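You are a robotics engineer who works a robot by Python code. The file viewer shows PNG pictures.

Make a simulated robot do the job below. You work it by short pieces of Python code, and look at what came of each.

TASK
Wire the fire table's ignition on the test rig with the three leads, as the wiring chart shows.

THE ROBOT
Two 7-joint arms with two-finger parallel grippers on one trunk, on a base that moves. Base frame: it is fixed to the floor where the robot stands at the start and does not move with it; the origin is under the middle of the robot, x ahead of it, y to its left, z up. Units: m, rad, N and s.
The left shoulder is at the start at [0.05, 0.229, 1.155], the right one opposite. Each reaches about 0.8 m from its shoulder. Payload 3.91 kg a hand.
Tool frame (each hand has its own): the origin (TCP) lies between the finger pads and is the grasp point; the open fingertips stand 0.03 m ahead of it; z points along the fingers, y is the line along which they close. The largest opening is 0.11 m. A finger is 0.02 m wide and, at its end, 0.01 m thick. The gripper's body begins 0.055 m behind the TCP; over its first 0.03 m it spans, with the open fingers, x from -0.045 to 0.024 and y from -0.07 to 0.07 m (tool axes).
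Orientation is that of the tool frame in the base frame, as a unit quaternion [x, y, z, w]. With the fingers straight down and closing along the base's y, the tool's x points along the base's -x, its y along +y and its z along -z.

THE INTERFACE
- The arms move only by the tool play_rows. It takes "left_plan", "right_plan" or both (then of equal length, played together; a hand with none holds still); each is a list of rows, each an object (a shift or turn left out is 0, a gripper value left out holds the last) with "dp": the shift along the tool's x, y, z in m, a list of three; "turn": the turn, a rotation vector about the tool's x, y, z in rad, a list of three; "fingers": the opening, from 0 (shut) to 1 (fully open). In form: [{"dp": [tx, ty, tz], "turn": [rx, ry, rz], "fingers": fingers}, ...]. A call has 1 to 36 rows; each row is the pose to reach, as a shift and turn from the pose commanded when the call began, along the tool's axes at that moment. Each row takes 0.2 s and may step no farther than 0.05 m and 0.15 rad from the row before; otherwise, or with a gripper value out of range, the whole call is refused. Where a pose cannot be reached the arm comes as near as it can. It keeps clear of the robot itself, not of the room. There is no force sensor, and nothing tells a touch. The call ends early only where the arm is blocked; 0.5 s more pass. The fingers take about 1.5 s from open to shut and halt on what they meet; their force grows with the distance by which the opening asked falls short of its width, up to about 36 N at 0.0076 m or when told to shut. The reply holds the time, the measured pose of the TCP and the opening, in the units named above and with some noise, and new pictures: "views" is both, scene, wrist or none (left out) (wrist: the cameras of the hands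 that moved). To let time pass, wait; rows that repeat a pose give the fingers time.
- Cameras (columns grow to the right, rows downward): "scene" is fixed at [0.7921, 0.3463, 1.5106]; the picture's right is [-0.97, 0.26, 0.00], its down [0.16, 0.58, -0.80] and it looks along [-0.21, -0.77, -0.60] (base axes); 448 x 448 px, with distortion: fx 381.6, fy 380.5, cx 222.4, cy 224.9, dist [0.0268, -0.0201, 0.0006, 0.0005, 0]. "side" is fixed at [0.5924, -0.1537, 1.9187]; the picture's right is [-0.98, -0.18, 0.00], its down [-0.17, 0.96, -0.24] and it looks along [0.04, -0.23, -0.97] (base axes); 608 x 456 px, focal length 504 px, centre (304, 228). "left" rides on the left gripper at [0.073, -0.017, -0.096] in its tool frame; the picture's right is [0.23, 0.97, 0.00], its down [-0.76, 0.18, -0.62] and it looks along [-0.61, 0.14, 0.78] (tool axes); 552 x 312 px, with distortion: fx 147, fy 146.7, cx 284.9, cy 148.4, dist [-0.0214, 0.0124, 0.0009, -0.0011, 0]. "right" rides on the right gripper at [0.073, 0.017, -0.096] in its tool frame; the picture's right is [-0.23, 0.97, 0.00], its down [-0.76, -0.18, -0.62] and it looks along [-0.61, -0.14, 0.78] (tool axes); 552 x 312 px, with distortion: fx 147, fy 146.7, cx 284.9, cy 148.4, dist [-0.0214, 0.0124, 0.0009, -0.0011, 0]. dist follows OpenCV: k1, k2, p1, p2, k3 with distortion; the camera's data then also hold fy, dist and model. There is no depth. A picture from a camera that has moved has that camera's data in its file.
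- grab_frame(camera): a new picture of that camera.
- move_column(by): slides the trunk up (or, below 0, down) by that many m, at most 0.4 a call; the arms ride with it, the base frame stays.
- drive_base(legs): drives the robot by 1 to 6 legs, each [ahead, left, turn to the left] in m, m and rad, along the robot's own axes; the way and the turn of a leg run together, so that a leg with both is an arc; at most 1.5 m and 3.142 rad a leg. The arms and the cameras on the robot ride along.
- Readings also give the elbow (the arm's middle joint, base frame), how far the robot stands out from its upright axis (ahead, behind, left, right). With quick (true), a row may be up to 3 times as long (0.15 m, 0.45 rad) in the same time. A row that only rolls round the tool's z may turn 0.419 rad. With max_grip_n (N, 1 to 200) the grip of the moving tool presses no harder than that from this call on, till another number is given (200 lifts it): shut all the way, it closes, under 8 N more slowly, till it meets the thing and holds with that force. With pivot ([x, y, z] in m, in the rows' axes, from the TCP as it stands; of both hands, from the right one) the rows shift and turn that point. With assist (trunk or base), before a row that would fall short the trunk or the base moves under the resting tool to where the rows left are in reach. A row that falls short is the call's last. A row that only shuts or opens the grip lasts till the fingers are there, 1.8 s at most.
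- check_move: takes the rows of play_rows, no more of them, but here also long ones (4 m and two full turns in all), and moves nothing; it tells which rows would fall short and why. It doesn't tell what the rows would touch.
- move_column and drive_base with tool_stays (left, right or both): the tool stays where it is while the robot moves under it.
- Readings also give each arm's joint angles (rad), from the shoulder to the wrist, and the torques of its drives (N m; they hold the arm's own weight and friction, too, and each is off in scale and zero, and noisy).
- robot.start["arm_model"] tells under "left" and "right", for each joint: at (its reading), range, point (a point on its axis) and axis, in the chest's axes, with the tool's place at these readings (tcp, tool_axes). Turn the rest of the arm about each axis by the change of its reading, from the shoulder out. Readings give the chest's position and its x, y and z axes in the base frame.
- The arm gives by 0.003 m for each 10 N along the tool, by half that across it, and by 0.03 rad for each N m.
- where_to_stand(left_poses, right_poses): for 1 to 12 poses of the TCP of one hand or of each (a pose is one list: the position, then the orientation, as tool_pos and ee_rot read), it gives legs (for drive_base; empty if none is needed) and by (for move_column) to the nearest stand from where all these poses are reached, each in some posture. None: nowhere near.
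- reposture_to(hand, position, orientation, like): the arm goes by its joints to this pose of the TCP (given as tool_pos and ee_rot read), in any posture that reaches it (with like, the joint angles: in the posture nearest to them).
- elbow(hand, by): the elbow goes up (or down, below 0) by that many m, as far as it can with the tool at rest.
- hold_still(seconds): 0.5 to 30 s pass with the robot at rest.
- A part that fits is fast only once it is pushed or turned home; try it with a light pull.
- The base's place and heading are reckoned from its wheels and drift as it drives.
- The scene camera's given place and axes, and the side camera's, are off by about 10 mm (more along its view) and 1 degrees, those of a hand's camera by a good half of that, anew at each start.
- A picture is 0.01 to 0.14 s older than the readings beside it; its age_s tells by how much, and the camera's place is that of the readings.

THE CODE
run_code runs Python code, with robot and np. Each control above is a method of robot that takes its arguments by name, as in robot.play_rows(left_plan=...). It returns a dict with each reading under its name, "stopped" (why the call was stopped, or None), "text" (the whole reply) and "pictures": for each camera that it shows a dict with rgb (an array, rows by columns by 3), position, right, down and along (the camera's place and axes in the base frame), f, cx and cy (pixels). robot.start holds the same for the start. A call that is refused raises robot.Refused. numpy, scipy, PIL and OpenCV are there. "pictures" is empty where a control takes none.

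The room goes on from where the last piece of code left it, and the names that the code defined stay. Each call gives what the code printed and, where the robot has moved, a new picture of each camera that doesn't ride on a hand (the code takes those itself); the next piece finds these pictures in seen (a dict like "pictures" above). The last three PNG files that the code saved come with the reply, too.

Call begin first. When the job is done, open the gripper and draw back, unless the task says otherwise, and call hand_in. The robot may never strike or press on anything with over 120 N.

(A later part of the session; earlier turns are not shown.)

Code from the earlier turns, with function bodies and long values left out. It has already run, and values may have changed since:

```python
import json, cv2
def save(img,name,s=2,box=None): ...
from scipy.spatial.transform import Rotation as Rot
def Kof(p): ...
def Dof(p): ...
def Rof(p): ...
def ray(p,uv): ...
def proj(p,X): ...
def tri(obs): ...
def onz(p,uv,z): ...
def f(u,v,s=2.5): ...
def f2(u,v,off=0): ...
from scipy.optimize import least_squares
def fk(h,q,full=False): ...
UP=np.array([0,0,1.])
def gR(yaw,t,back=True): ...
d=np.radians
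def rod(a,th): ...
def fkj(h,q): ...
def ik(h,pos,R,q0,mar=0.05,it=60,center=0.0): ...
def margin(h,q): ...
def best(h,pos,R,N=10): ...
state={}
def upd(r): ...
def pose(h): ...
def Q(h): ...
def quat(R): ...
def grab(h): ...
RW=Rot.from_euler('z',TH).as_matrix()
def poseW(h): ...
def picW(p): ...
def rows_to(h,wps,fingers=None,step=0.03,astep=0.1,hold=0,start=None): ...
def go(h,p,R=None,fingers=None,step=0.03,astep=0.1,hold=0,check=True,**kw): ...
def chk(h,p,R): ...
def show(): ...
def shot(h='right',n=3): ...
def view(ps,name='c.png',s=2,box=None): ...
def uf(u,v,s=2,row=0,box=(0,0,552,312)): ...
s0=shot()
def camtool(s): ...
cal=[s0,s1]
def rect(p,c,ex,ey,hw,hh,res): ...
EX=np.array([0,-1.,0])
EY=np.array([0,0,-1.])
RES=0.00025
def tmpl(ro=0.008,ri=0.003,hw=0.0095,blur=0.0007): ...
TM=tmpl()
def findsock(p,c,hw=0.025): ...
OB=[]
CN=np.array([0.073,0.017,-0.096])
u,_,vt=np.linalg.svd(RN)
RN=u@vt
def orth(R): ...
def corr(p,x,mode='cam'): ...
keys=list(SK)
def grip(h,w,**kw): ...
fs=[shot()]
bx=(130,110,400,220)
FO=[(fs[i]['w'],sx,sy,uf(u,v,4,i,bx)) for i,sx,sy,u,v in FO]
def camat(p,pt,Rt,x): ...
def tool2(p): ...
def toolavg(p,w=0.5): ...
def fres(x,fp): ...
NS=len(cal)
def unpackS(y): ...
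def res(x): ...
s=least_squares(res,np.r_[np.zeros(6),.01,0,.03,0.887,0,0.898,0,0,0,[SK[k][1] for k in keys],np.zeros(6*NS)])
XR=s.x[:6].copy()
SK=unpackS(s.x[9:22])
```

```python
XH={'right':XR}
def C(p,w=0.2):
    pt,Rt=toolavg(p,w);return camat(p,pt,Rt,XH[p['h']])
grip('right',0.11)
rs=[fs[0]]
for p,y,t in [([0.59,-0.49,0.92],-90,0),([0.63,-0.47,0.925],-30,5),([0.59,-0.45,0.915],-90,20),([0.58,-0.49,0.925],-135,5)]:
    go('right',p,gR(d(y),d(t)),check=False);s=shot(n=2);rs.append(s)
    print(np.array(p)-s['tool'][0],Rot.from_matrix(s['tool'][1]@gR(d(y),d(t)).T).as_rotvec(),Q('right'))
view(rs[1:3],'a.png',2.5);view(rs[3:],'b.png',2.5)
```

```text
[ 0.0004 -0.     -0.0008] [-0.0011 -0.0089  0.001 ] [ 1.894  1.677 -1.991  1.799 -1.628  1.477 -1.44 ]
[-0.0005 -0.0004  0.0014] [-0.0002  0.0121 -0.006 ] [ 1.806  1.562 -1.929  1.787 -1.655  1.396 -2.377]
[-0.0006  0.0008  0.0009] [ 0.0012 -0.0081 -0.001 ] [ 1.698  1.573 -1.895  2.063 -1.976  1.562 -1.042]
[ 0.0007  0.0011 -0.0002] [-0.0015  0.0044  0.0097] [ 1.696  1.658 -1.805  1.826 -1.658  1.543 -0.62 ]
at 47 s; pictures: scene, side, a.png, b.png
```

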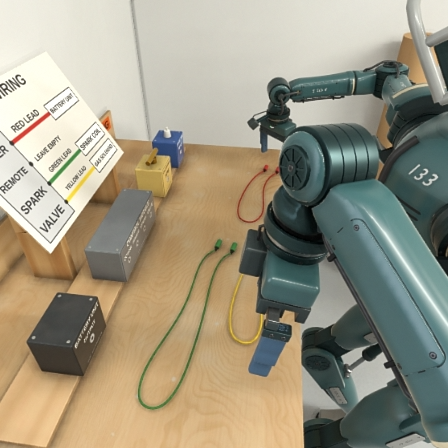

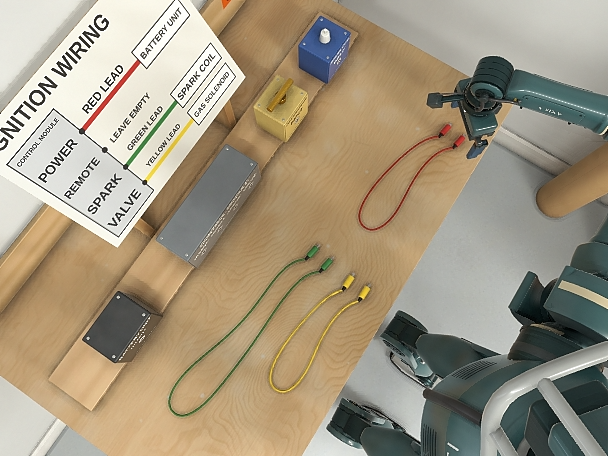

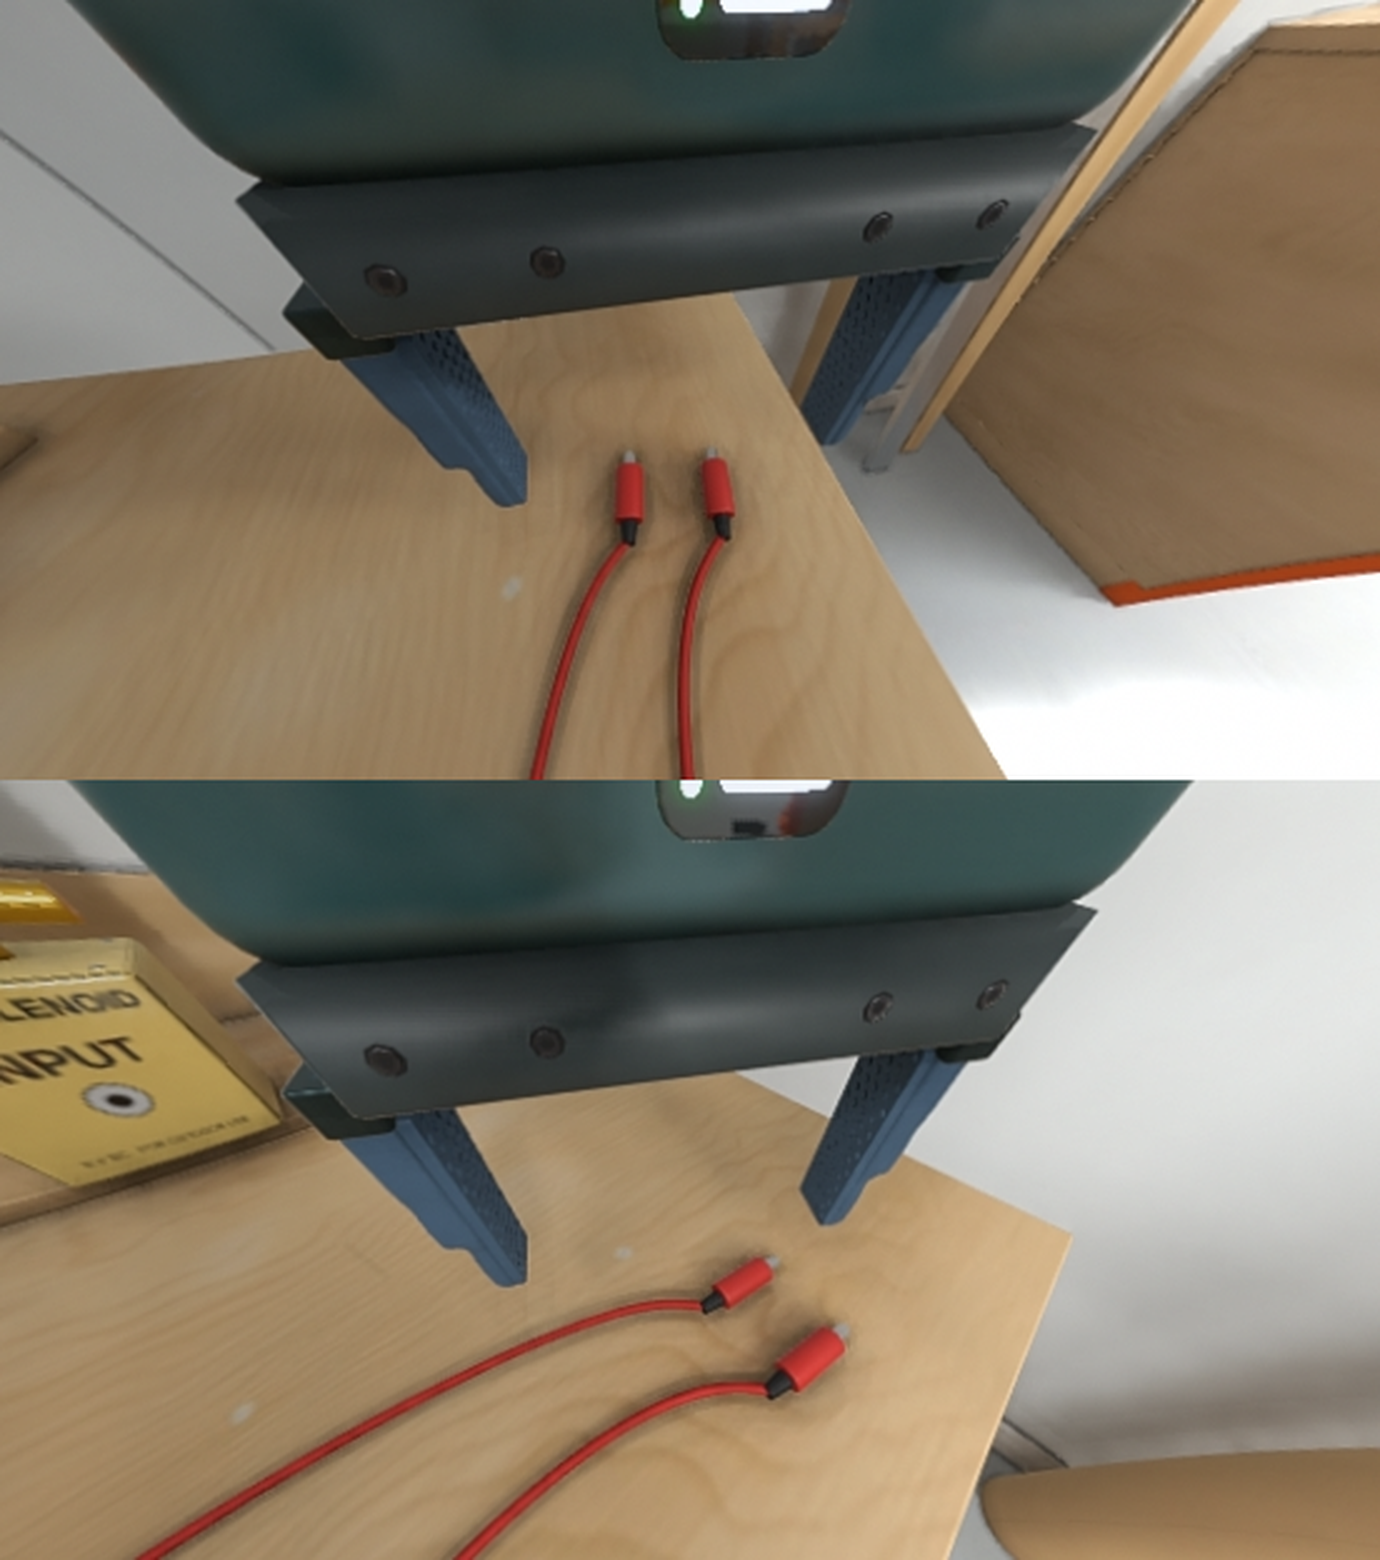

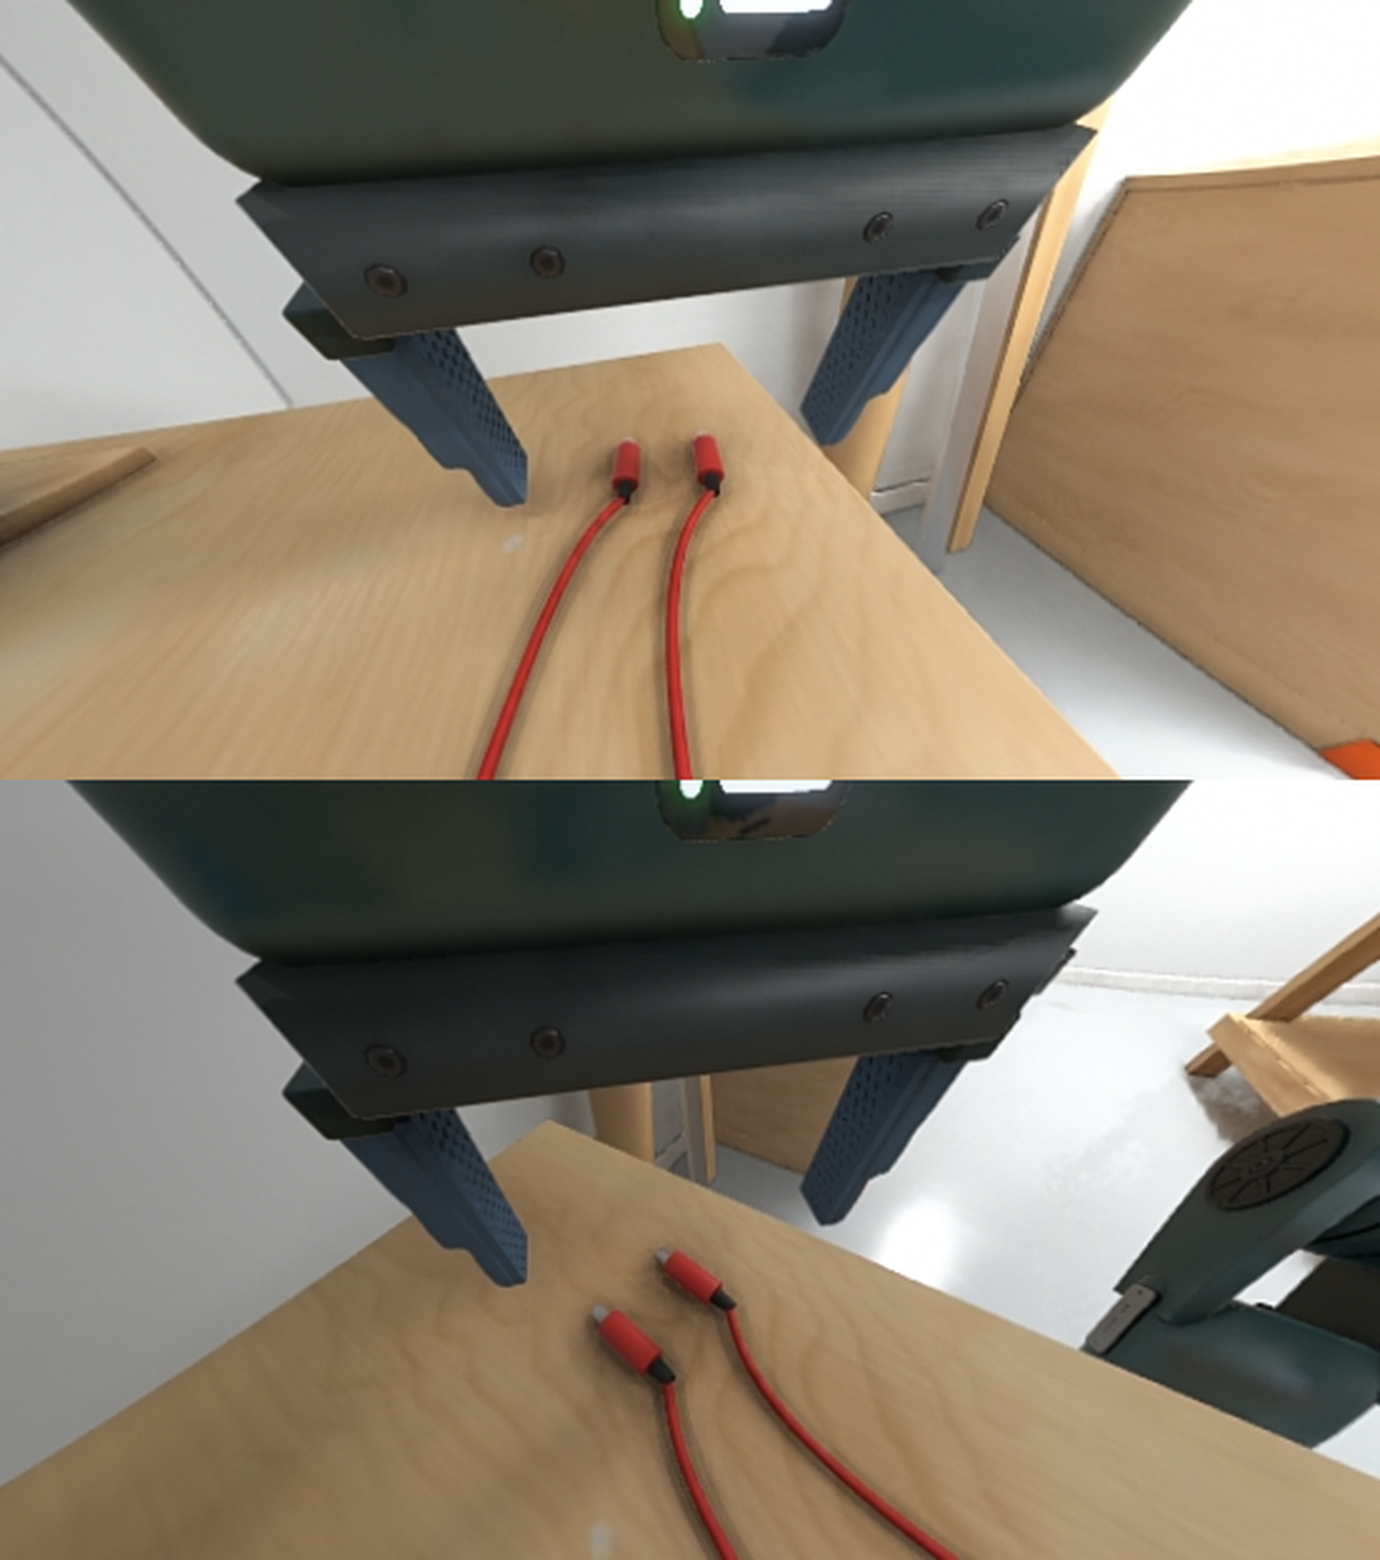

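```python
cs=[C(s) for s in rs]
o={'r1':[(1,629,491,0),(2,743,1281,1),(3,626,464,0),(4,628,1343,1)],'r2':[(1,718,486,0),(2,811,1357,1),(3,709,457,0),(4,692,1277,1)],'spot':[(1,511,589,0),(2,623,1253,1),(3,512,544,0),(4,599,1539,1)],
'tip1':[(1,629,451,0),(2,777,1260,1),(4,597,1308,1)],'corner':[(2,1073,1235,1),(3,722,343,0),(4,549,1120,1)]}
P={}
for k,v in o.items():
    P[k],e=tri([(cs[i],uf(u,w,2.5,r)) for i,u,w,r in v]);print(k,P[k],e)
TX=np.array([0,-1.,0]);TY=np.array([-1.,0,0])
def top(c,ctr,hw=0.045,hh=0.04,res=0.00015): return rect(c,ctr,TX,TY,hw,hh,res)
ctr=(P['r1']+P['r2'])/2;print(ctr)
ims=[top(c,ctr) for c in cs[1:]]
save(np.vstack([np.hstack(ims[:2]),np.hstack(ims[2:])]),'a.png',1)
```

```text
r1 [ 0.6111 -0.4944  0.8555] [0.3, 0.7, 0.7, 1.0]
r2 [ 0.5703 -0.4877  0.8558] [0.5, 0.8, 0.6, 0.7]
spot [ 0.6648 -0.4654  0.848 ] [1.0, 0.6, 0.6, 1.5]
tip1 [ 0.6073 -0.5157  0.8547] [0.7, 0.6, 0.2]
corner [ 0.5093 -0.6494  0.8457] [1.2, 0.7, 0.2]
[ 0.5907 -0.491   0.8557]
at 47 s; pictures: a.png
```

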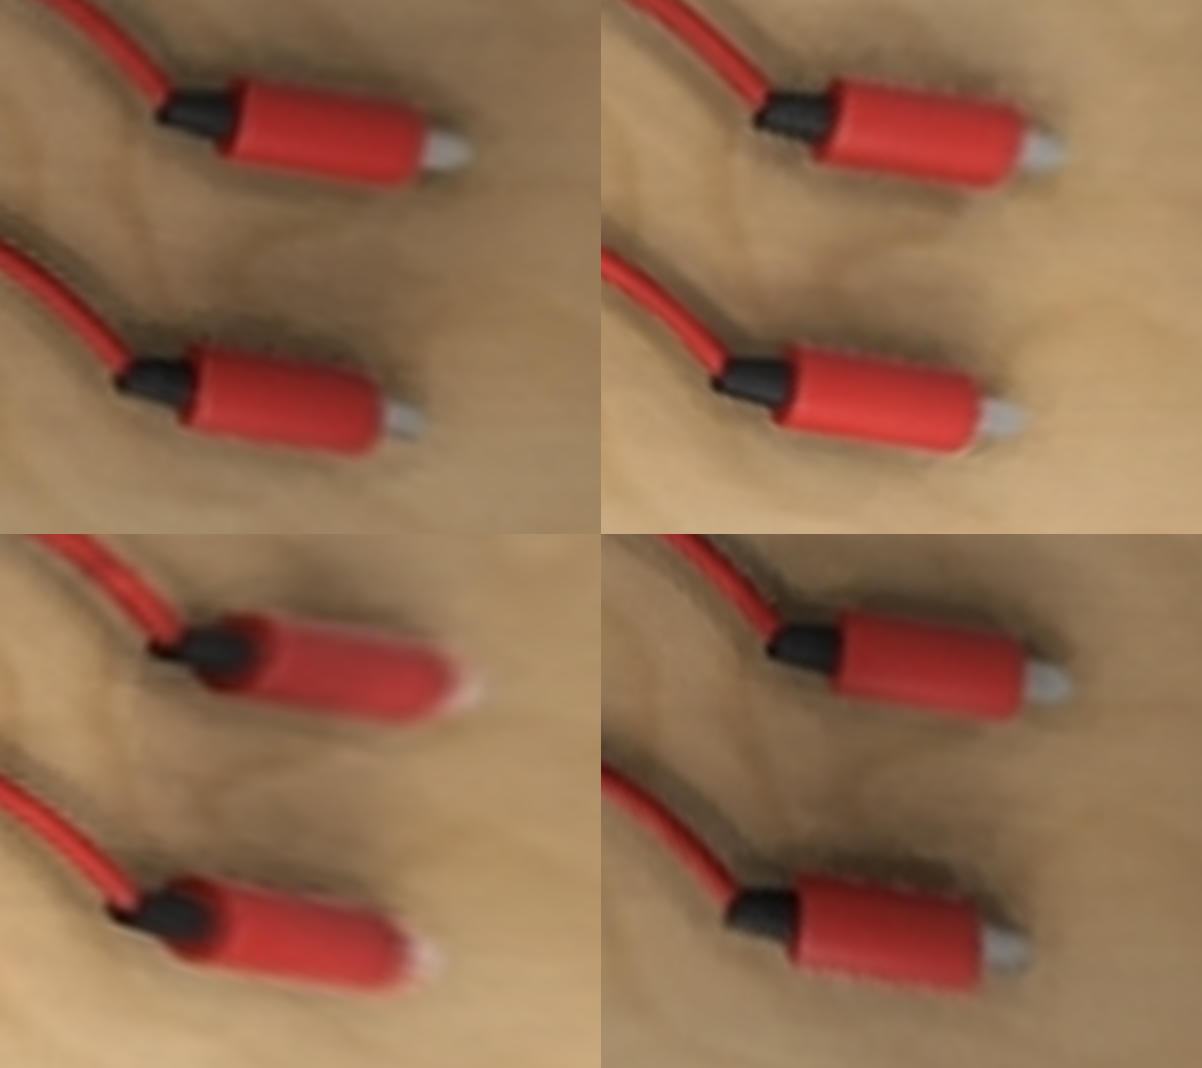

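```python
from scipy.spatial import ConvexHull
def score(rgb,col):
    a=rgb.astype(float);r,g,b=a[...,0],a[...,1],a[...,2];s=r+g+b+10
    if col=='red': return np.clip(((r-g)/s-0.10)/0.28,0,1)
    if col=='green': return np.clip(((g-r)/s+0.06)/0.30,0,1)
    if col=='yellow': return np.clip(((g-b)/s-0.15)/0.17,0,1)
def axis_of(yaw,pitch=0): return np.array([np.cos(yaw)*np.cos(pitch),np.sin(yaw)*np.cos(pitch),np.sin(pitch)])
ang=np.linspace(0,2*np.pi,24,endpoint=False)
def cyl(c,a,r0,s0_,r1,s1_):
    e1=np.cross(a,UP);e1/=np.linalg.norm(e1);e2=np.cross(a,e1);ring=np.cos(ang)[:,None]*e1+np.sin(ang)[:,None]*e2
    return np.vstack([c+a*s0_+r0*ring,c+a*s1_+r1*ring])
def sdf(uv,px):
    eq=ConvexHull(uv).equations;return (px@eq[:,:2].T+eq[:,2]).max(1)
def sig(x,w=0.45): return 1/(1+np.exp(np.clip(x/w,-30,30)))
PR,PL=0.0065,0.026
def prep(cam,c,a,col,pad=4):
    uv=proj(cam,cyl(c,a,PR,-PL/2,PR,PL/2));lo=np.floor(uv.min(0)-pad).astype(int);hi=np.ceil(uv.max(0)+pad).astype(int)
    H,W=cam['rgb'].shape[:2];X,Y=np.meshgrid(np.arange(max(lo[0],0),min(hi[0]+1,W)),np.arange(max(lo[1],0),min(hi[1]+1,H)));px=np.c_[X.ravel(),Y.ravel()]
    px=px[sdf(uv,px)<pad];return px,score(cam['rgb'][px[:,1],px[:,0]],col)
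def pres(cam,c,a,px,sc,r=None,Lb=None):
    r=r or PR;Lb=Lb or PL
    m=sig(sdf(proj(cam,cyl(c,a,r,-Lb/2,r,Lb/2)),px))
    k=sig(sdf(proj(cam,cyl(c,a,0.0045,-Lb/2,0.003,-Lb/2-0.012)),px))
    behind=(cam['position']-(c-a*Lb/2))@a<0
    e=(m*(1-k) if behind else m)-sc
    return e
def fitplug(cams,c0,yaw0,col,z=None,dims=False):
    x=np.r_[c0,yaw0,PR,PL]
    for it in range(2):
        dat=[prep(c,x[:3],axis_of(x[3]),col) for c in cams]
        def res(x):
            r=np.concatenate([pres(c,x[:3],axis_of(x[3]),*dd,x[4],x[5]) for c,dd in zip(cams,dat)])
            return np.r_[r,0 if z is None else (x[2]-z)*2e4,0 if dims else (x[4]-PR)*1e5,0 if dims else (x[5]-PL)*1e5]
        s=least_squares(res,x,x_scale=[1e-3]*3+[.05,1e-3,1e-3],diff_step=None);x=s.x
    return x,np.sqrt(np.mean(s.fun**2))
for k in['r1','r2']:
    x,e=fitplug(cs,P[k],d(-100),'red',dims=True);print(k,x,np.degrees(x[3]),e)
    for c in cs:
        y,e=fitplug([c],x[:3],x[3],'red',z=x[2],dims=True);print('   ',y,np.degrees(y[3]),e)
```

```text
r1 [ 0.6111 -0.4934  0.8539 -1.736   0.0062  0.0273] -99.46659119529416 0.12911061694101678
    [ 0.6118 -0.4934  0.8539 -1.7355  0.0061  0.0277] -99.43517030246959 0.09008710894915736
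    [ 0.611  -0.4931  0.8539 -1.7383  0.0065  0.0274] -99.59935693564307 0.07888954307358421
    [ 0.6112 -0.4927  0.8539 -1.7304  0.0063  0.0274] -99.14333053327167 0.07384715936899153
    [ 0.6106 -0.4939  0.8539 -1.752   0.0057  0.0281] -100.38012605365333 0.1912989162435473
    [ 0.6109 -0.4939  0.8539 -1.7288  0.0062  0.0273] -99.05577234864376 0.06975343868923851
r2 [ 0.571  -0.4868  0.854  -1.7316  0.0063  0.0273] -99.21281177323841 0.13274192012014613
    [ 0.5719 -0.4871  0.854  -1.7279  0.0063  0.0271] -98.99992399447875 0.11939534197666818
    [ 0.5707 -0.4867  0.854  -1.7328  0.0064  0.0274] -99.28299358759959 0.08088303568202071
    [ 0.571  -0.4863  0.854  -1.7262  0.0063  0.0273] -98.9013095626334 0.07490094797614195
    [ 0.5706 -0.4871  0.854  -1.7481  0.0059  0.0278] -100.15730032386128 0.19628796926247313
    [ 0.5708 -0.4874  0.854  -1.7374  0.0063  0.0273] -99.5469404192599 0.0833610418922544
at 47 s; pictures: none, as the robot has not moved
```

```python
PR,PL=0.0063,0.0273;ZP=0.854;ZT=ZP-0.0064
TILT=d(8)
def grasp_pose(c,yaw,back=0.002,clear=0.001,tilt=None):
    t=TILT if tilt is None else tilt
    R=gR(yaw,t);ztcp=c[2]-0.0064+clear+0.03*np.cos(t)+0.0095*np.sin(t)
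    s=(ztcp-c[2])/np.cos(t)
    return np.array(c)-axis_of(yaw)*back-R[:,2]*s,R
def overlay(cam,c,a,s=6,hw=45,hh=40,extra=None):
    uv0=proj(cam,c)[0];x0=int(uv0[0]-hw);y0=int(uv0[1]-hh)
    M=np.array([[s,0,(-x0+.5)*s-.5],[0,s,(-y0+.5)*s-.5]],float)
    im=cv2.warpAffine(cam['rgb'],M,(2*hw*s,2*hh*s),flags=cv2.INTER_CUBIC)
    T=lambda uv:(uv@M[:,:2].T+M[:,2])
    for pts in[cyl(c,a,PR,-PL/2,PR,PL/2),cyl(c,a,0.003,PL/2,0.003,PL/2+0.009)]:
        uv=T(proj(cam,pts));h=uv[ConvexHull(uv).vertices];cv2.polylines(im,[np.round(h*8).astype(np.int32)],True,(0,255,255),1,cv2.LINE_AA,3)
    for X in (extra if extra is not None else []):
        u=T(proj(cam,X))[0];cv2.drawMarker(im,(int(round(u[0])),int(round(u[1]))),(255,0,255),cv2.MARKER_CROSS,12,1)
    return im[::-1,::-1].copy() if cam.get('h') else im
c1=np.array([0.6111,-0.4934,ZP]);y1=d(-99.4)
pg,Rg=grasp_pose(c1,y1);print(pg)
go('right',pg+UP*0.04,Rg,fingers=0.03/0.11,check=False)
go('right',pg+UP*0.02,Rg,hold=2);s=shot();c=C(s)
x,e=fitplug([c],c1,y1,'red',z=ZP);print(x,np.degrees(x[3]),e);show()
save(overlay(c,x[:3],axis_of(x[3])),'a.png',1.5)
```

```text
[ 0.612  -0.4879  0.8796]
[ 0.6111 -0.4935  0.854  -1.7304  0.0063  0.0273] -99.14341576634301 0.13097203166343183
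left [0.5822 0.3297 1.1493] yaw 0.0 tilt 9.9 roll 0.0 q [ 2.09  1.29 -1.43  2.18 -1.21  1.89 -2.18] w 0.11
right [ 0.6118 -0.4866  0.8969] yaw -99.7 tilt 7.6 roll -0.1 q [ 1.6   1.56 -1.81  1.78 -1.74  1.42 -1.15] w 0.0296
base [0.243, -0.0713, -0.404] chestW [0.2518 0.0288 1.1505] t 49.9
at 50 s; pictures: scene, side, a.png
```

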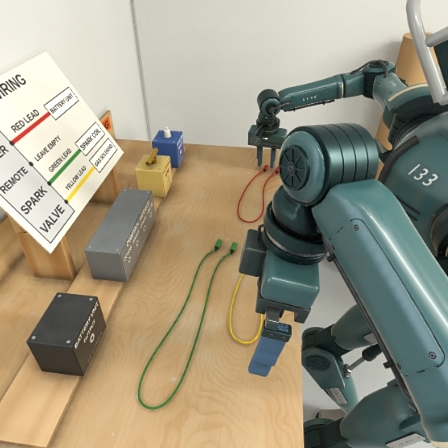

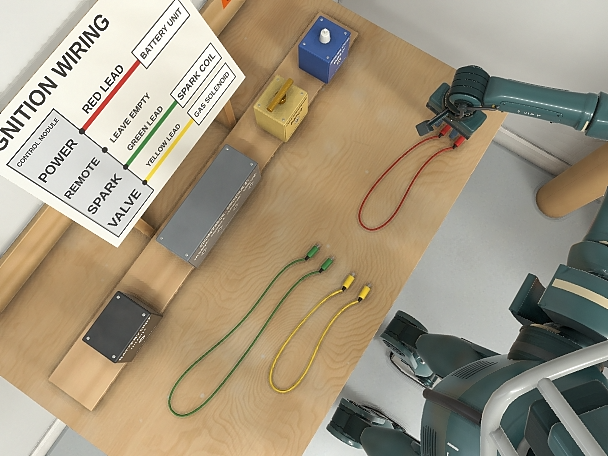

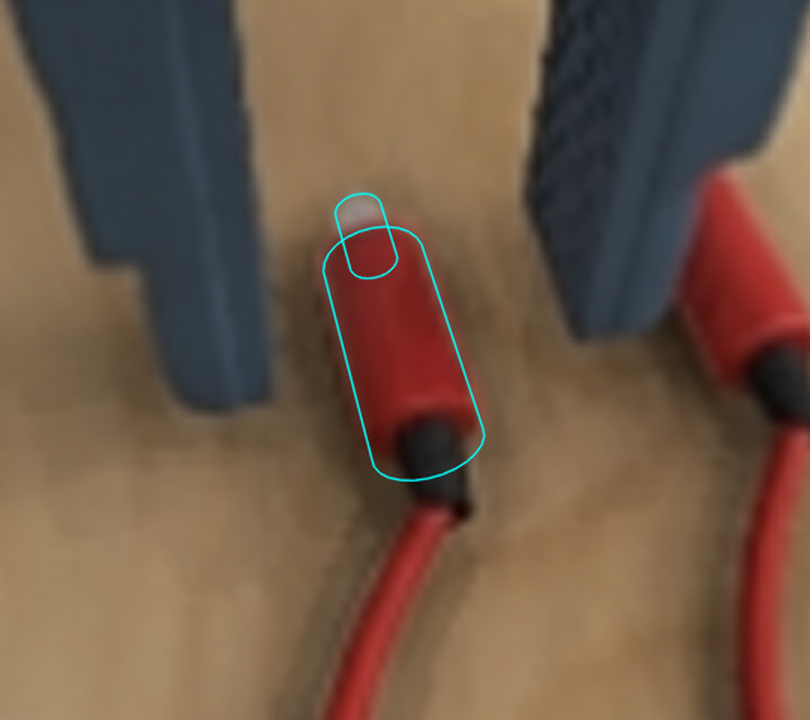

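```python
def tq(h='right'): return np.array(state[h+'_joint torques'])
go('right',pg+UP*0.006,Rg,hold=2,step=0.006);print(poseW('right')[0]-pg,tq())
go('right',pg,Rg,hold=2,step=0.003);print(poseW('right')[0]-pg,tq())
s=shot();c=C(s);sg0=s
x,e=fitplug([c],c1,y1,'red',z=ZP);print(x,np.degrees(x[3]),e);show()
pt,Rt=c['tc'];print('in tool',Rt.T@(x[:3]-pt),Rt.T@axis_of(x[3]))
save(overlay(c,x[:3],axis_of(x[3])),'a.png',1.5)
```

```text
[ 0.0017 -0.001   0.0085] [ 6.16 -0.88  5.77  0.2  -0.07 -0.01 -0.01]
[-0.0006  0.0013  0.0009] [ 5.79 -0.37  4.91  0.79  0.04 -0.1   0.03]
[ 0.611  -0.4923  0.854  -1.7238  0.0063  0.0273] -98.76565933429939 0.1574545346078079
left [0.5822 0.3297 1.1493] yaw -0.1 tilt 9.9 roll 0.0 q [ 2.09  1.29 -1.43  2.18 -1.21  1.89 -2.18] w 0.11
right [ 0.6114 -0.4866  0.8805] yaw -99.7 tilt 8.3 roll -0.2 q [ 1.56  1.54 -1.82  1.77 -1.76  1.38 -1.14] w 0.0295
base [0.243, -0.0713, -0.404] chestW [0.2517 0.0289 1.1505] t 51.9
in tool [-0.0017  0.0003  0.027 ] [-0.9896  0.0157  0.1429]
at 52 s; pictures: scene, side, a.png
```

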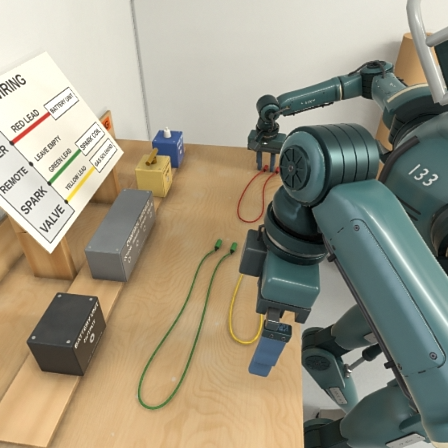

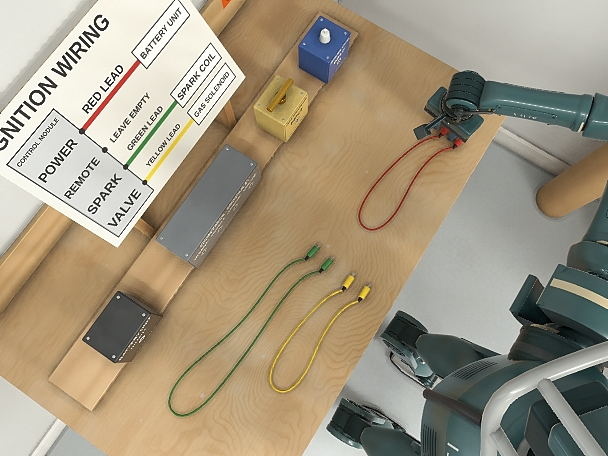

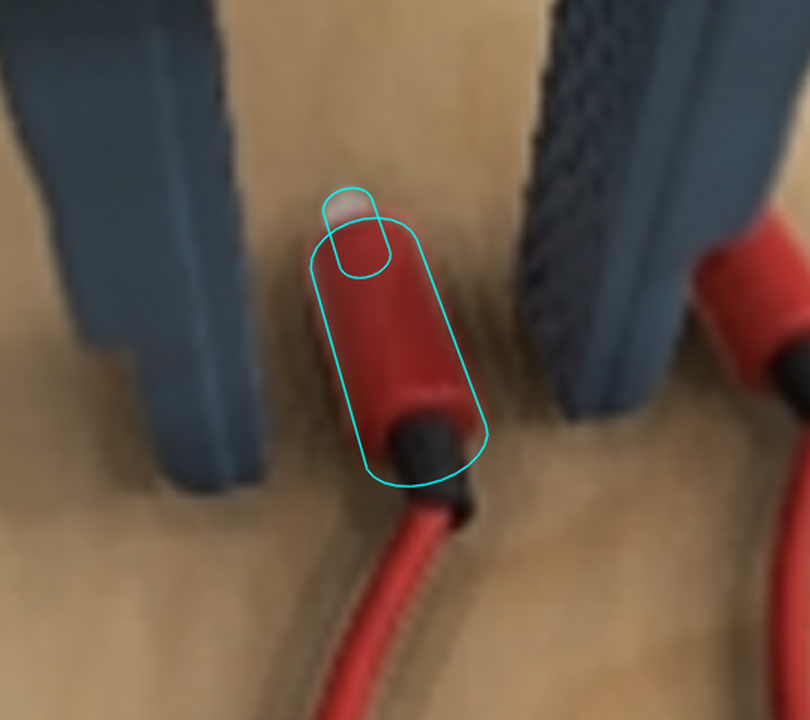

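```python
def rel(h,dp,drot=(0,0,0),n=1,hold=1,fingers=None,**kw):
    p,R=poseW(h);rows=[]
    for i in range(1,n+1):
        row={'dp':(R.T@np.array(dp,float)*i/n).tolist(),'turn':(R.T@np.array(drot,float)*i/n).tolist()}
        if fingers is not None: row['fingers']=fingers
        rows.append(row)
    rows+=[dict(rows[-1]) for _ in range(hold)]
    return upd(robot.play_rows(**{h+'_plan':rows},**kw))
rel('right',[0,0,-0.0013]);print(poseW('right')[0]-pg,tq())
sg1=shot()
grip('right',0.017);grip('right',0);print(state['right_gripper_width'],poseW('right')[0]-pg,tq())
sg2=shot()
rel('right',[0,0,0.04],n=4);print(state['right_gripper_width'],poseW('right')[0]-pg,tq())
sg3=shot()
ims=[]
for s in[sg1,sg2,sg3]:
    c=C(s);pt,Rt=c['tc'];ims.append(overlay(c,pt+Rt@np.array([-0.002,0,0.026]),Rt@np.array([-np.cos(TILT),0,np.sin(TILT)]),hw=30))
save(np.hstack(ims),'a.png',1.3)
```

```text
[-0.0007  0.0014  0.0009] [ 5.38 -0.96  4.93  1.19  0.27 -0.1   0.02]
0.0115 [-0.0007  0.0012  0.0013] [ 5.37  0.25  4.43  0.57  0.1   0.27 -0.02]
0.0115 [-0.001  -0.0002  0.0417] [ 6.13 -1.5   5.76  0.17 -0.12 -0.03  0.05]
at 55 s; pictures: scene, side, a.png
```

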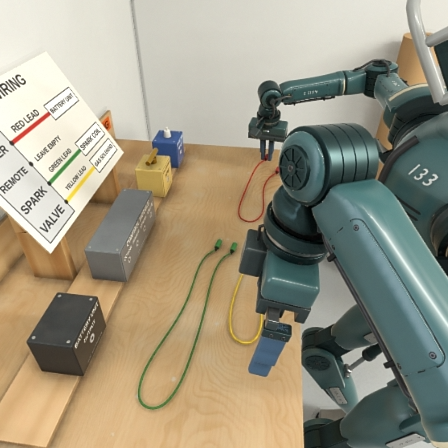

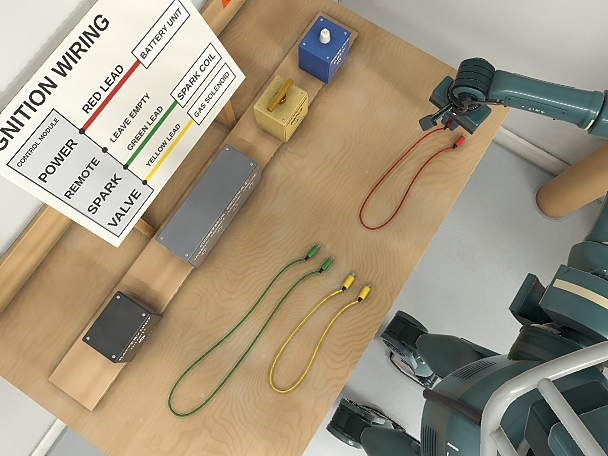

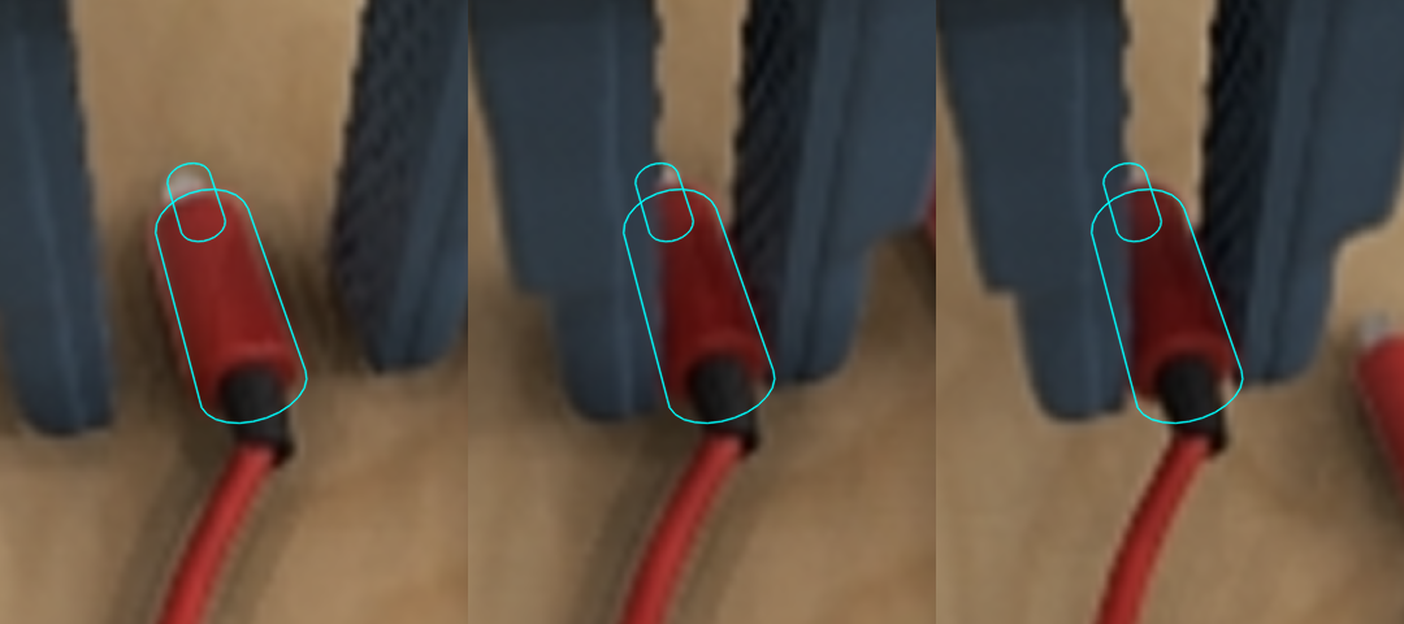

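```python
YF=np.arctan(0.0073)
PT_=np.array([-0.0025,0,0.0250]);AT_=np.array([-np.cos(d(8.3)),0,np.sin(d(8.3))])
RI=gR(YF,d(8.3))
def tcp_for(sock,gap,PT_=PT_,R=RI):
    a=axis_of(YF);return np.array(sock)-a*(gap+PL/2)-R@PT_
p1=tcp_for(SK['pow'],0.05);print(p1)
print(chk('right',[0.78,-0.25,0.97],gR(d(-50),TILT)))
go('right',[0.68,-0.46,0.96],gR(d(-90),TILT),step=0.02,check=False)
go('right',[0.78,-0.25,0.97],gR(d(-50),TILT),step=0.02,check=False)
print(chk('right',p1+UP*0.02,RI))
go('right',p1+UP*0.02,RI,step=0.02,check=False);show()
s=shot();view([s],'a.png',2.5)
```

```text
[0.8163 0.0318 0.9237]
every row is in reach
every row is in reach
left [0.5819 0.3296 1.1507] yaw -0.1 tilt 9.9 roll 0.0 q [ 2.07  1.29 -1.42  2.19 -1.22  1.88 -2.18] w 0.11
right [0.8174 0.0288 0.9435] yaw 0.1 tilt 8.8 roll -0.2 q [ 1.57  0.11 -1.66  1.12 -1.66  1.41 -2.12] w 0.0115
base [0.243, -0.0713, -0.404] chestW [0.2518 0.0304 1.1566] t 62.7
at 63 s; pictures: scene, side, a.png
```

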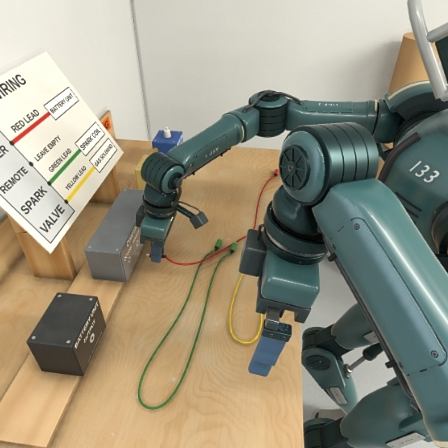

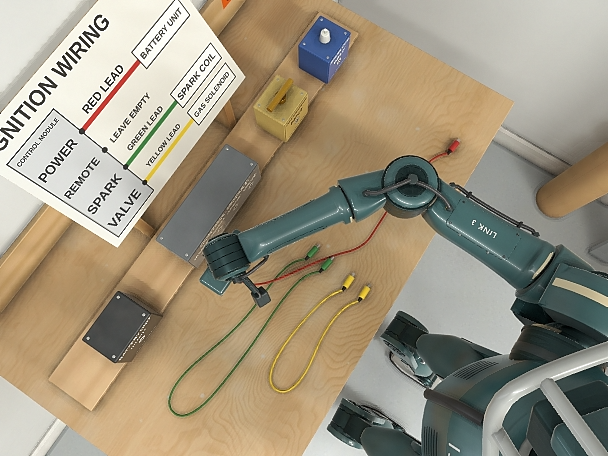

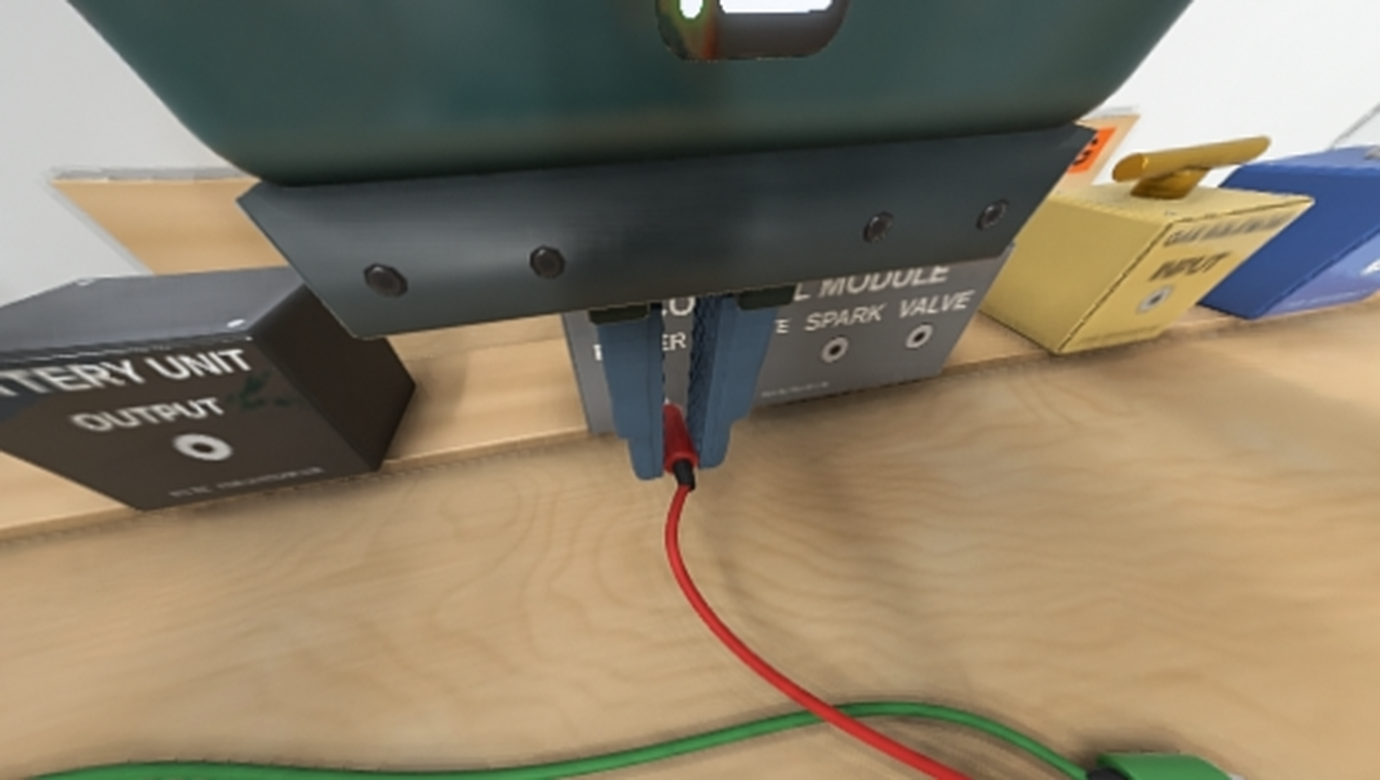

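```python
def chestW(): return RW.T@np.array(state['chest position'])
pL=np.array([0.785,0.16,0.935]);RL=gR(d(-80),d(30))
for m,q in best('left',pL-chestW(),RL,20): print(round(m,2),np.round(q,2),np.round(fkj('left',q)[3][3]+chestW(),2))
pL0=np.array([0.70,0.30,1.08])
print()
for m,q in best('left',pL0-chestW(),RL,20): print(round(m,2),np.round(q,2),np.round(fkj('left',q)[3][3]+chestW(),2))
```

```text
0.82 [ 1.29  0.72 -1.34  1.52  1.68 -1.18 -0.68] [0.54 0.45 1.09]
0.81 [ 1.28  0.72 -1.32  1.52  1.67 -1.2  -0.68] [0.54 0.45 1.09]
0.72 [ 1.16  0.68 -1.14  1.52  1.57 -1.29 -0.68] [0.54 0.44 1.06]
0.68 [ 1.13  0.67 -1.08  1.52  1.53 -1.33 -0.68] [0.54 0.44 1.06]
0.68 [ 1.12  0.67 -1.08  1.52  1.53 -1.33 -0.68] [0.54 0.44 1.06]
0.59 [ 1.55  0.73 -1.72  1.52 -1.23  0.99  2.41] [0.55 0.45 1.15]
0.55 [ 1.37  0.73 -1.46  1.52 -1.39  1.12  2.45] [0.54 0.45 1.11]
0.54 [ 1.13  0.67 -1.09  1.52 -1.6   1.32  2.46] [0.54 0.44 1.06]
0.5 [ 0.95  0.57 -0.79  1.52  1.35 -1.51 -0.7 ] [0.53 0.41 1.01]

0.58 [ 1.7   1.2  -1.45  1.78 -1.1   1.42  2.36] [0.43 0.54 1.18]
0.56 [ 1.64  1.2  -1.37  1.78 -1.12  1.44  2.37] [0.43 0.54 1.17]
0.55 [ 1.61  1.2  -1.33  1.78 -1.13  1.46  2.37] [0.43 0.54 1.17]
0.55 [ 1.59  1.19 -1.31  1.78  2.   -1.46 -0.77] [0.43 0.54 1.16]
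0.53 [ 1.56  1.19 -1.27  1.78  1.99 -1.47 -0.76] [0.43 0.54 1.16]
0.48 [ 1.43  1.17 -1.11  1.78  1.95 -1.52 -0.74] [0.44 0.54 1.15]
0.44 [-0.72  2.05  0.76  1.78  2.35 -1.16 -0.98] [0.42 0.53 1.26]
0.44 [-0.72  2.05  0.76  1.78  2.35 -1.16 -0.98] [0.42 0.53 1.26]
0.35 [-0.51  2.22  0.42  1.78 -0.56  1.03  1.99] [0.41 0.5  1.32]
0.35 [-0.51  2.22  0.42  1.78 -0.55  1.03  1.98] [0.41 0.5  1.32]
0.34 [-0.51  2.22  0.41  1.78 -0.55  1.03  1.98] [0.41 0.5  1.32]
0.34 [-0.5   2.23  0.4   1.78 -0.54  1.03  1.97] [0.41 0.5  1.32]
0.34 [-0.5   2.23  0.4   1.78 -0.54  1.03  1.97] [0.41 0.5  1.32]
0.07 [ 2.38 -0.33  2.31  1.78 -1.95 -1.52 -2.47] [0.52 0.17 1.36]
0.07 [ 2.38 -0.33  2.31  1.78 -1.95 -1.52 -2.47] [0.52 0.17 1.36]
0.07 [ 2.37 -0.34  2.31  1.78  1.19  1.53  0.67] [0.52 0.17 1.36]
0.07 [ 2.37 -0.34  2.31  1.78  1.19  1.53  0.67] [0.52 0.17 1.36]
0.05 [-0.43  2.37  0.23  1.79  2.81 -0.96 -1.34] [0.41 0.47 1.35]
at 63 s; pictures: none, as the robot has not moved
```

```python
def repo(h,p,R,like):
    return upd(robot.reposture_to(hand=h,position=(RW@np.array(p)).tolist(),orientation=quat(RW@R),like=list(map(float,like))))
repo('left',[0.68,0.31,1.12],RL,[1.75,1.22,-1.45,1.8,-1.1,1.45,2.36]);show()
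print(chk('left',pL+[-0.02,0.03,0.03],RL))
go('left',pL+[-0.02,0.03,0.03],RL,check=False);show()
sl=shot('left');view([sl],'a.png',2.5)
```

```text
left [0.6806 0.3098 1.1196] yaw -79.8 tilt 29.9 roll -0.0 q [ 1.79  1.23 -1.41  1.8  -1.05  1.53  2.4 ] w 0.11
right [0.8176 0.0287 0.9434] yaw -0.0 tilt 8.7 roll -0.2 q [ 1.57  0.11 -1.66  1.12 -1.66  1.42 -2.12] w 0.0115
base [0.243, -0.0713, -0.404] chestW [0.2522 0.0299 1.1542] t 68.3
every row is in reach
left [0.7644 0.1912 0.9657] yaw -80.1 tilt 30.1 roll 0.0 q [ 1.5   0.86 -1.54  1.63 -1.29  1.13  2.44] w 0.11
right [0.8174 0.029  0.9436] yaw -0.0 tilt 8.7 roll -0.2 q [ 1.57  0.11 -1.66  1.12 -1.66  1.42 -2.12] w 0.0115
base [0.243, -0.0713, -0.404] chestW [0.252  0.03   1.1542] t 70.5
at 70 s; pictures: scene, side, a.png
```

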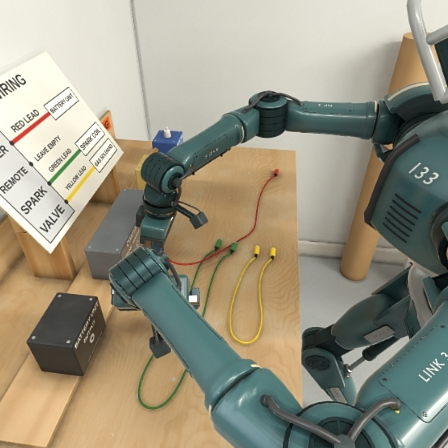

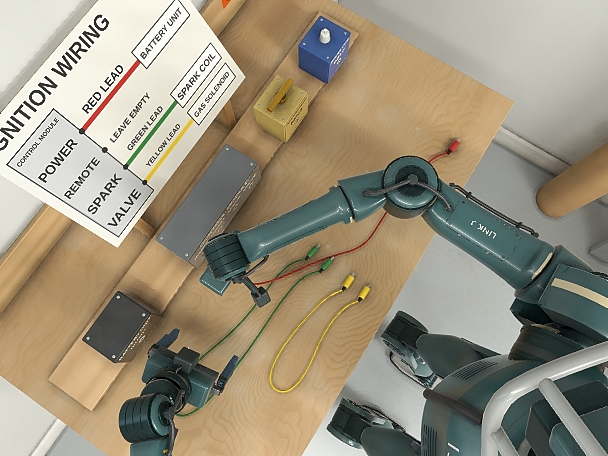

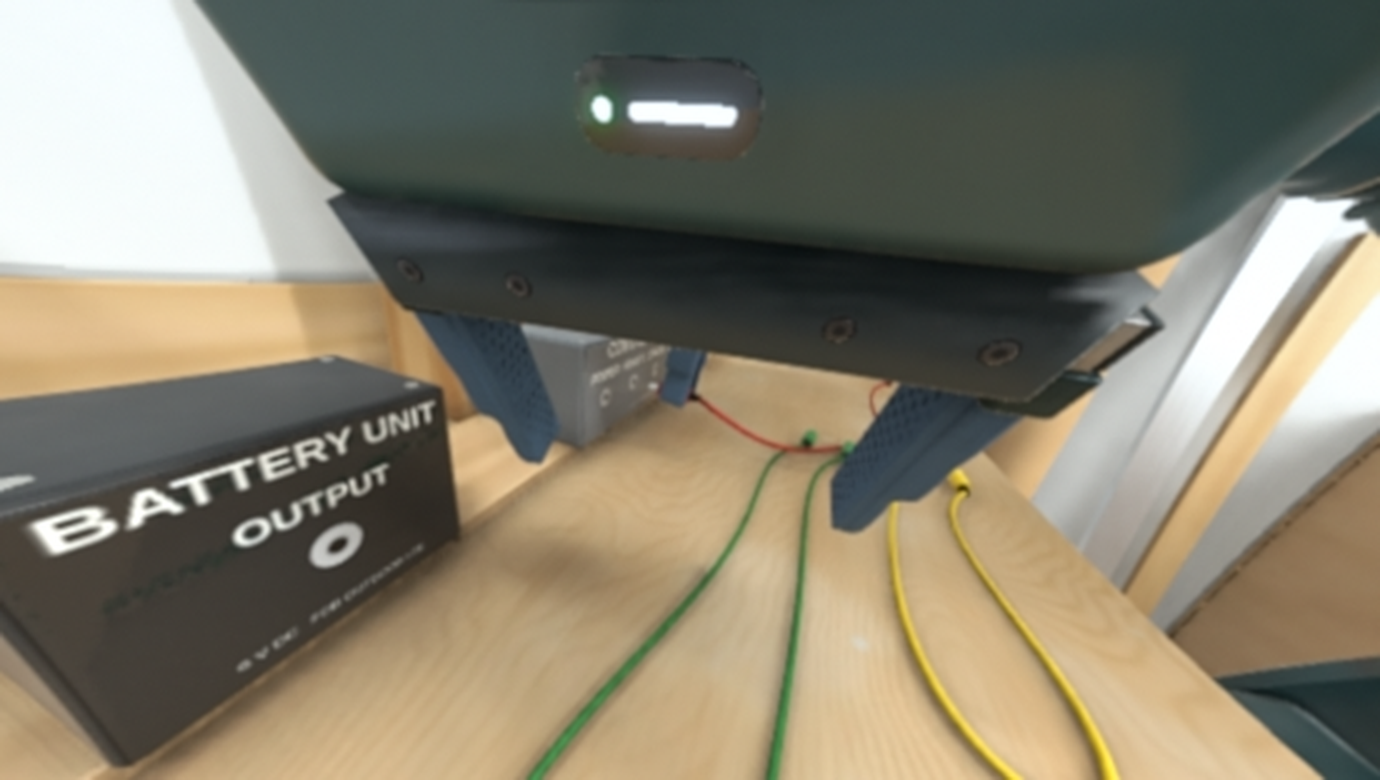

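```python
XH['left']=np.zeros(6)
go('left',[0.785,0.145,0.915],RL,check=False,step=0.015)
def locate(s,names=None,thr=0.88,sp=0.0015,sr=0.003,verbose=False,hw=0.016):
    c=C(s);ob=[]
    for k in (names or SK):
        uv,sc,_=findsock(c,SK[k]+OFF,hw)
        if sc>thr: ob.append((k,uv))
    pt,Rt=c['tc'];x0=XH[s['h']]
    def cam(e): return camat(s,pt+e[:3],Rot.from_rotvec(e[3:]).as_matrix()@Rt,x0)
    def res(e):
        cc=cam(e);return np.r_[np.concatenate([(proj(cc,SK[k]+OFF)[0]-uv)/(0.1+0.25*(np.linalg.norm(uv-[285,148])/200)**2) for k,uv in ob]+[[]]),e[:3]/sp,e[3:]/sr]
    r=least_squares(res,np.zeros(6),x_scale=1e-3)
    if verbose: print([k for k,_ in ob],'e',r.x*1000,'res',np.round(r.fun[:-6],1))
    return cam(r.x)
OFF=np.zeros(3)
def plugerr(c,k,PT_):
    pt,Rt=c['tc'];a=Rt@AT_;front=pt+Rt@PT_+a*PL/2;dd=front-(SK[k]+OFF);A=axis_of(YF);Lf=np.cross(UP,A)
    tip=dd+a*0.009
    return np.array([-dd@A,tip@Lf,tip[2]]),np.degrees([np.arctan2(a@Lf,a@A),np.arcsin(a[2])])
go('right',tcp_for(SK['pow'],0.025),RI,step=0.01,hold=1,check=False)
s=shot();c=locate(s,verbose=True);print(plugerr(c,'pow',PT_),plugerr(C(s),'pow',PT_))
sl=shot('left');cl=locate(sl,['pow','bat'],thr=.75,verbose=True,sp=0.005,sr=0.015,hw=0.035)
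pt,Rt=c['tc']
save(np.hstack([overlay(c,pt+Rt@PT_,Rt@AT_,extra=[SK['pow']]),overlay(cl,pt+Rt@PT_,Rt@AT_,extra=[SK['pow'],SK['rem']])]),'a.png',1.3);view([s,sl],'b.png',2)
```

```text
['spk', 'val'] e [ 0.2949  0.9476  0.1566 -0.0327 -0.0587 -0.2264] res [ 0.3  0.1 -0.3 -0.1]
(array([ 0.0273,  0.0003, -0.0005]), array([ 0.0912, -0.3801])) (array([ 0.0276, -0.0006, -0.0006]), array([ 0.1042, -0.3835]))
[] e [0. 0. 0. 0. 0. 0.] res []
at 73 s; pictures: scene, side, a.png, b.png
```

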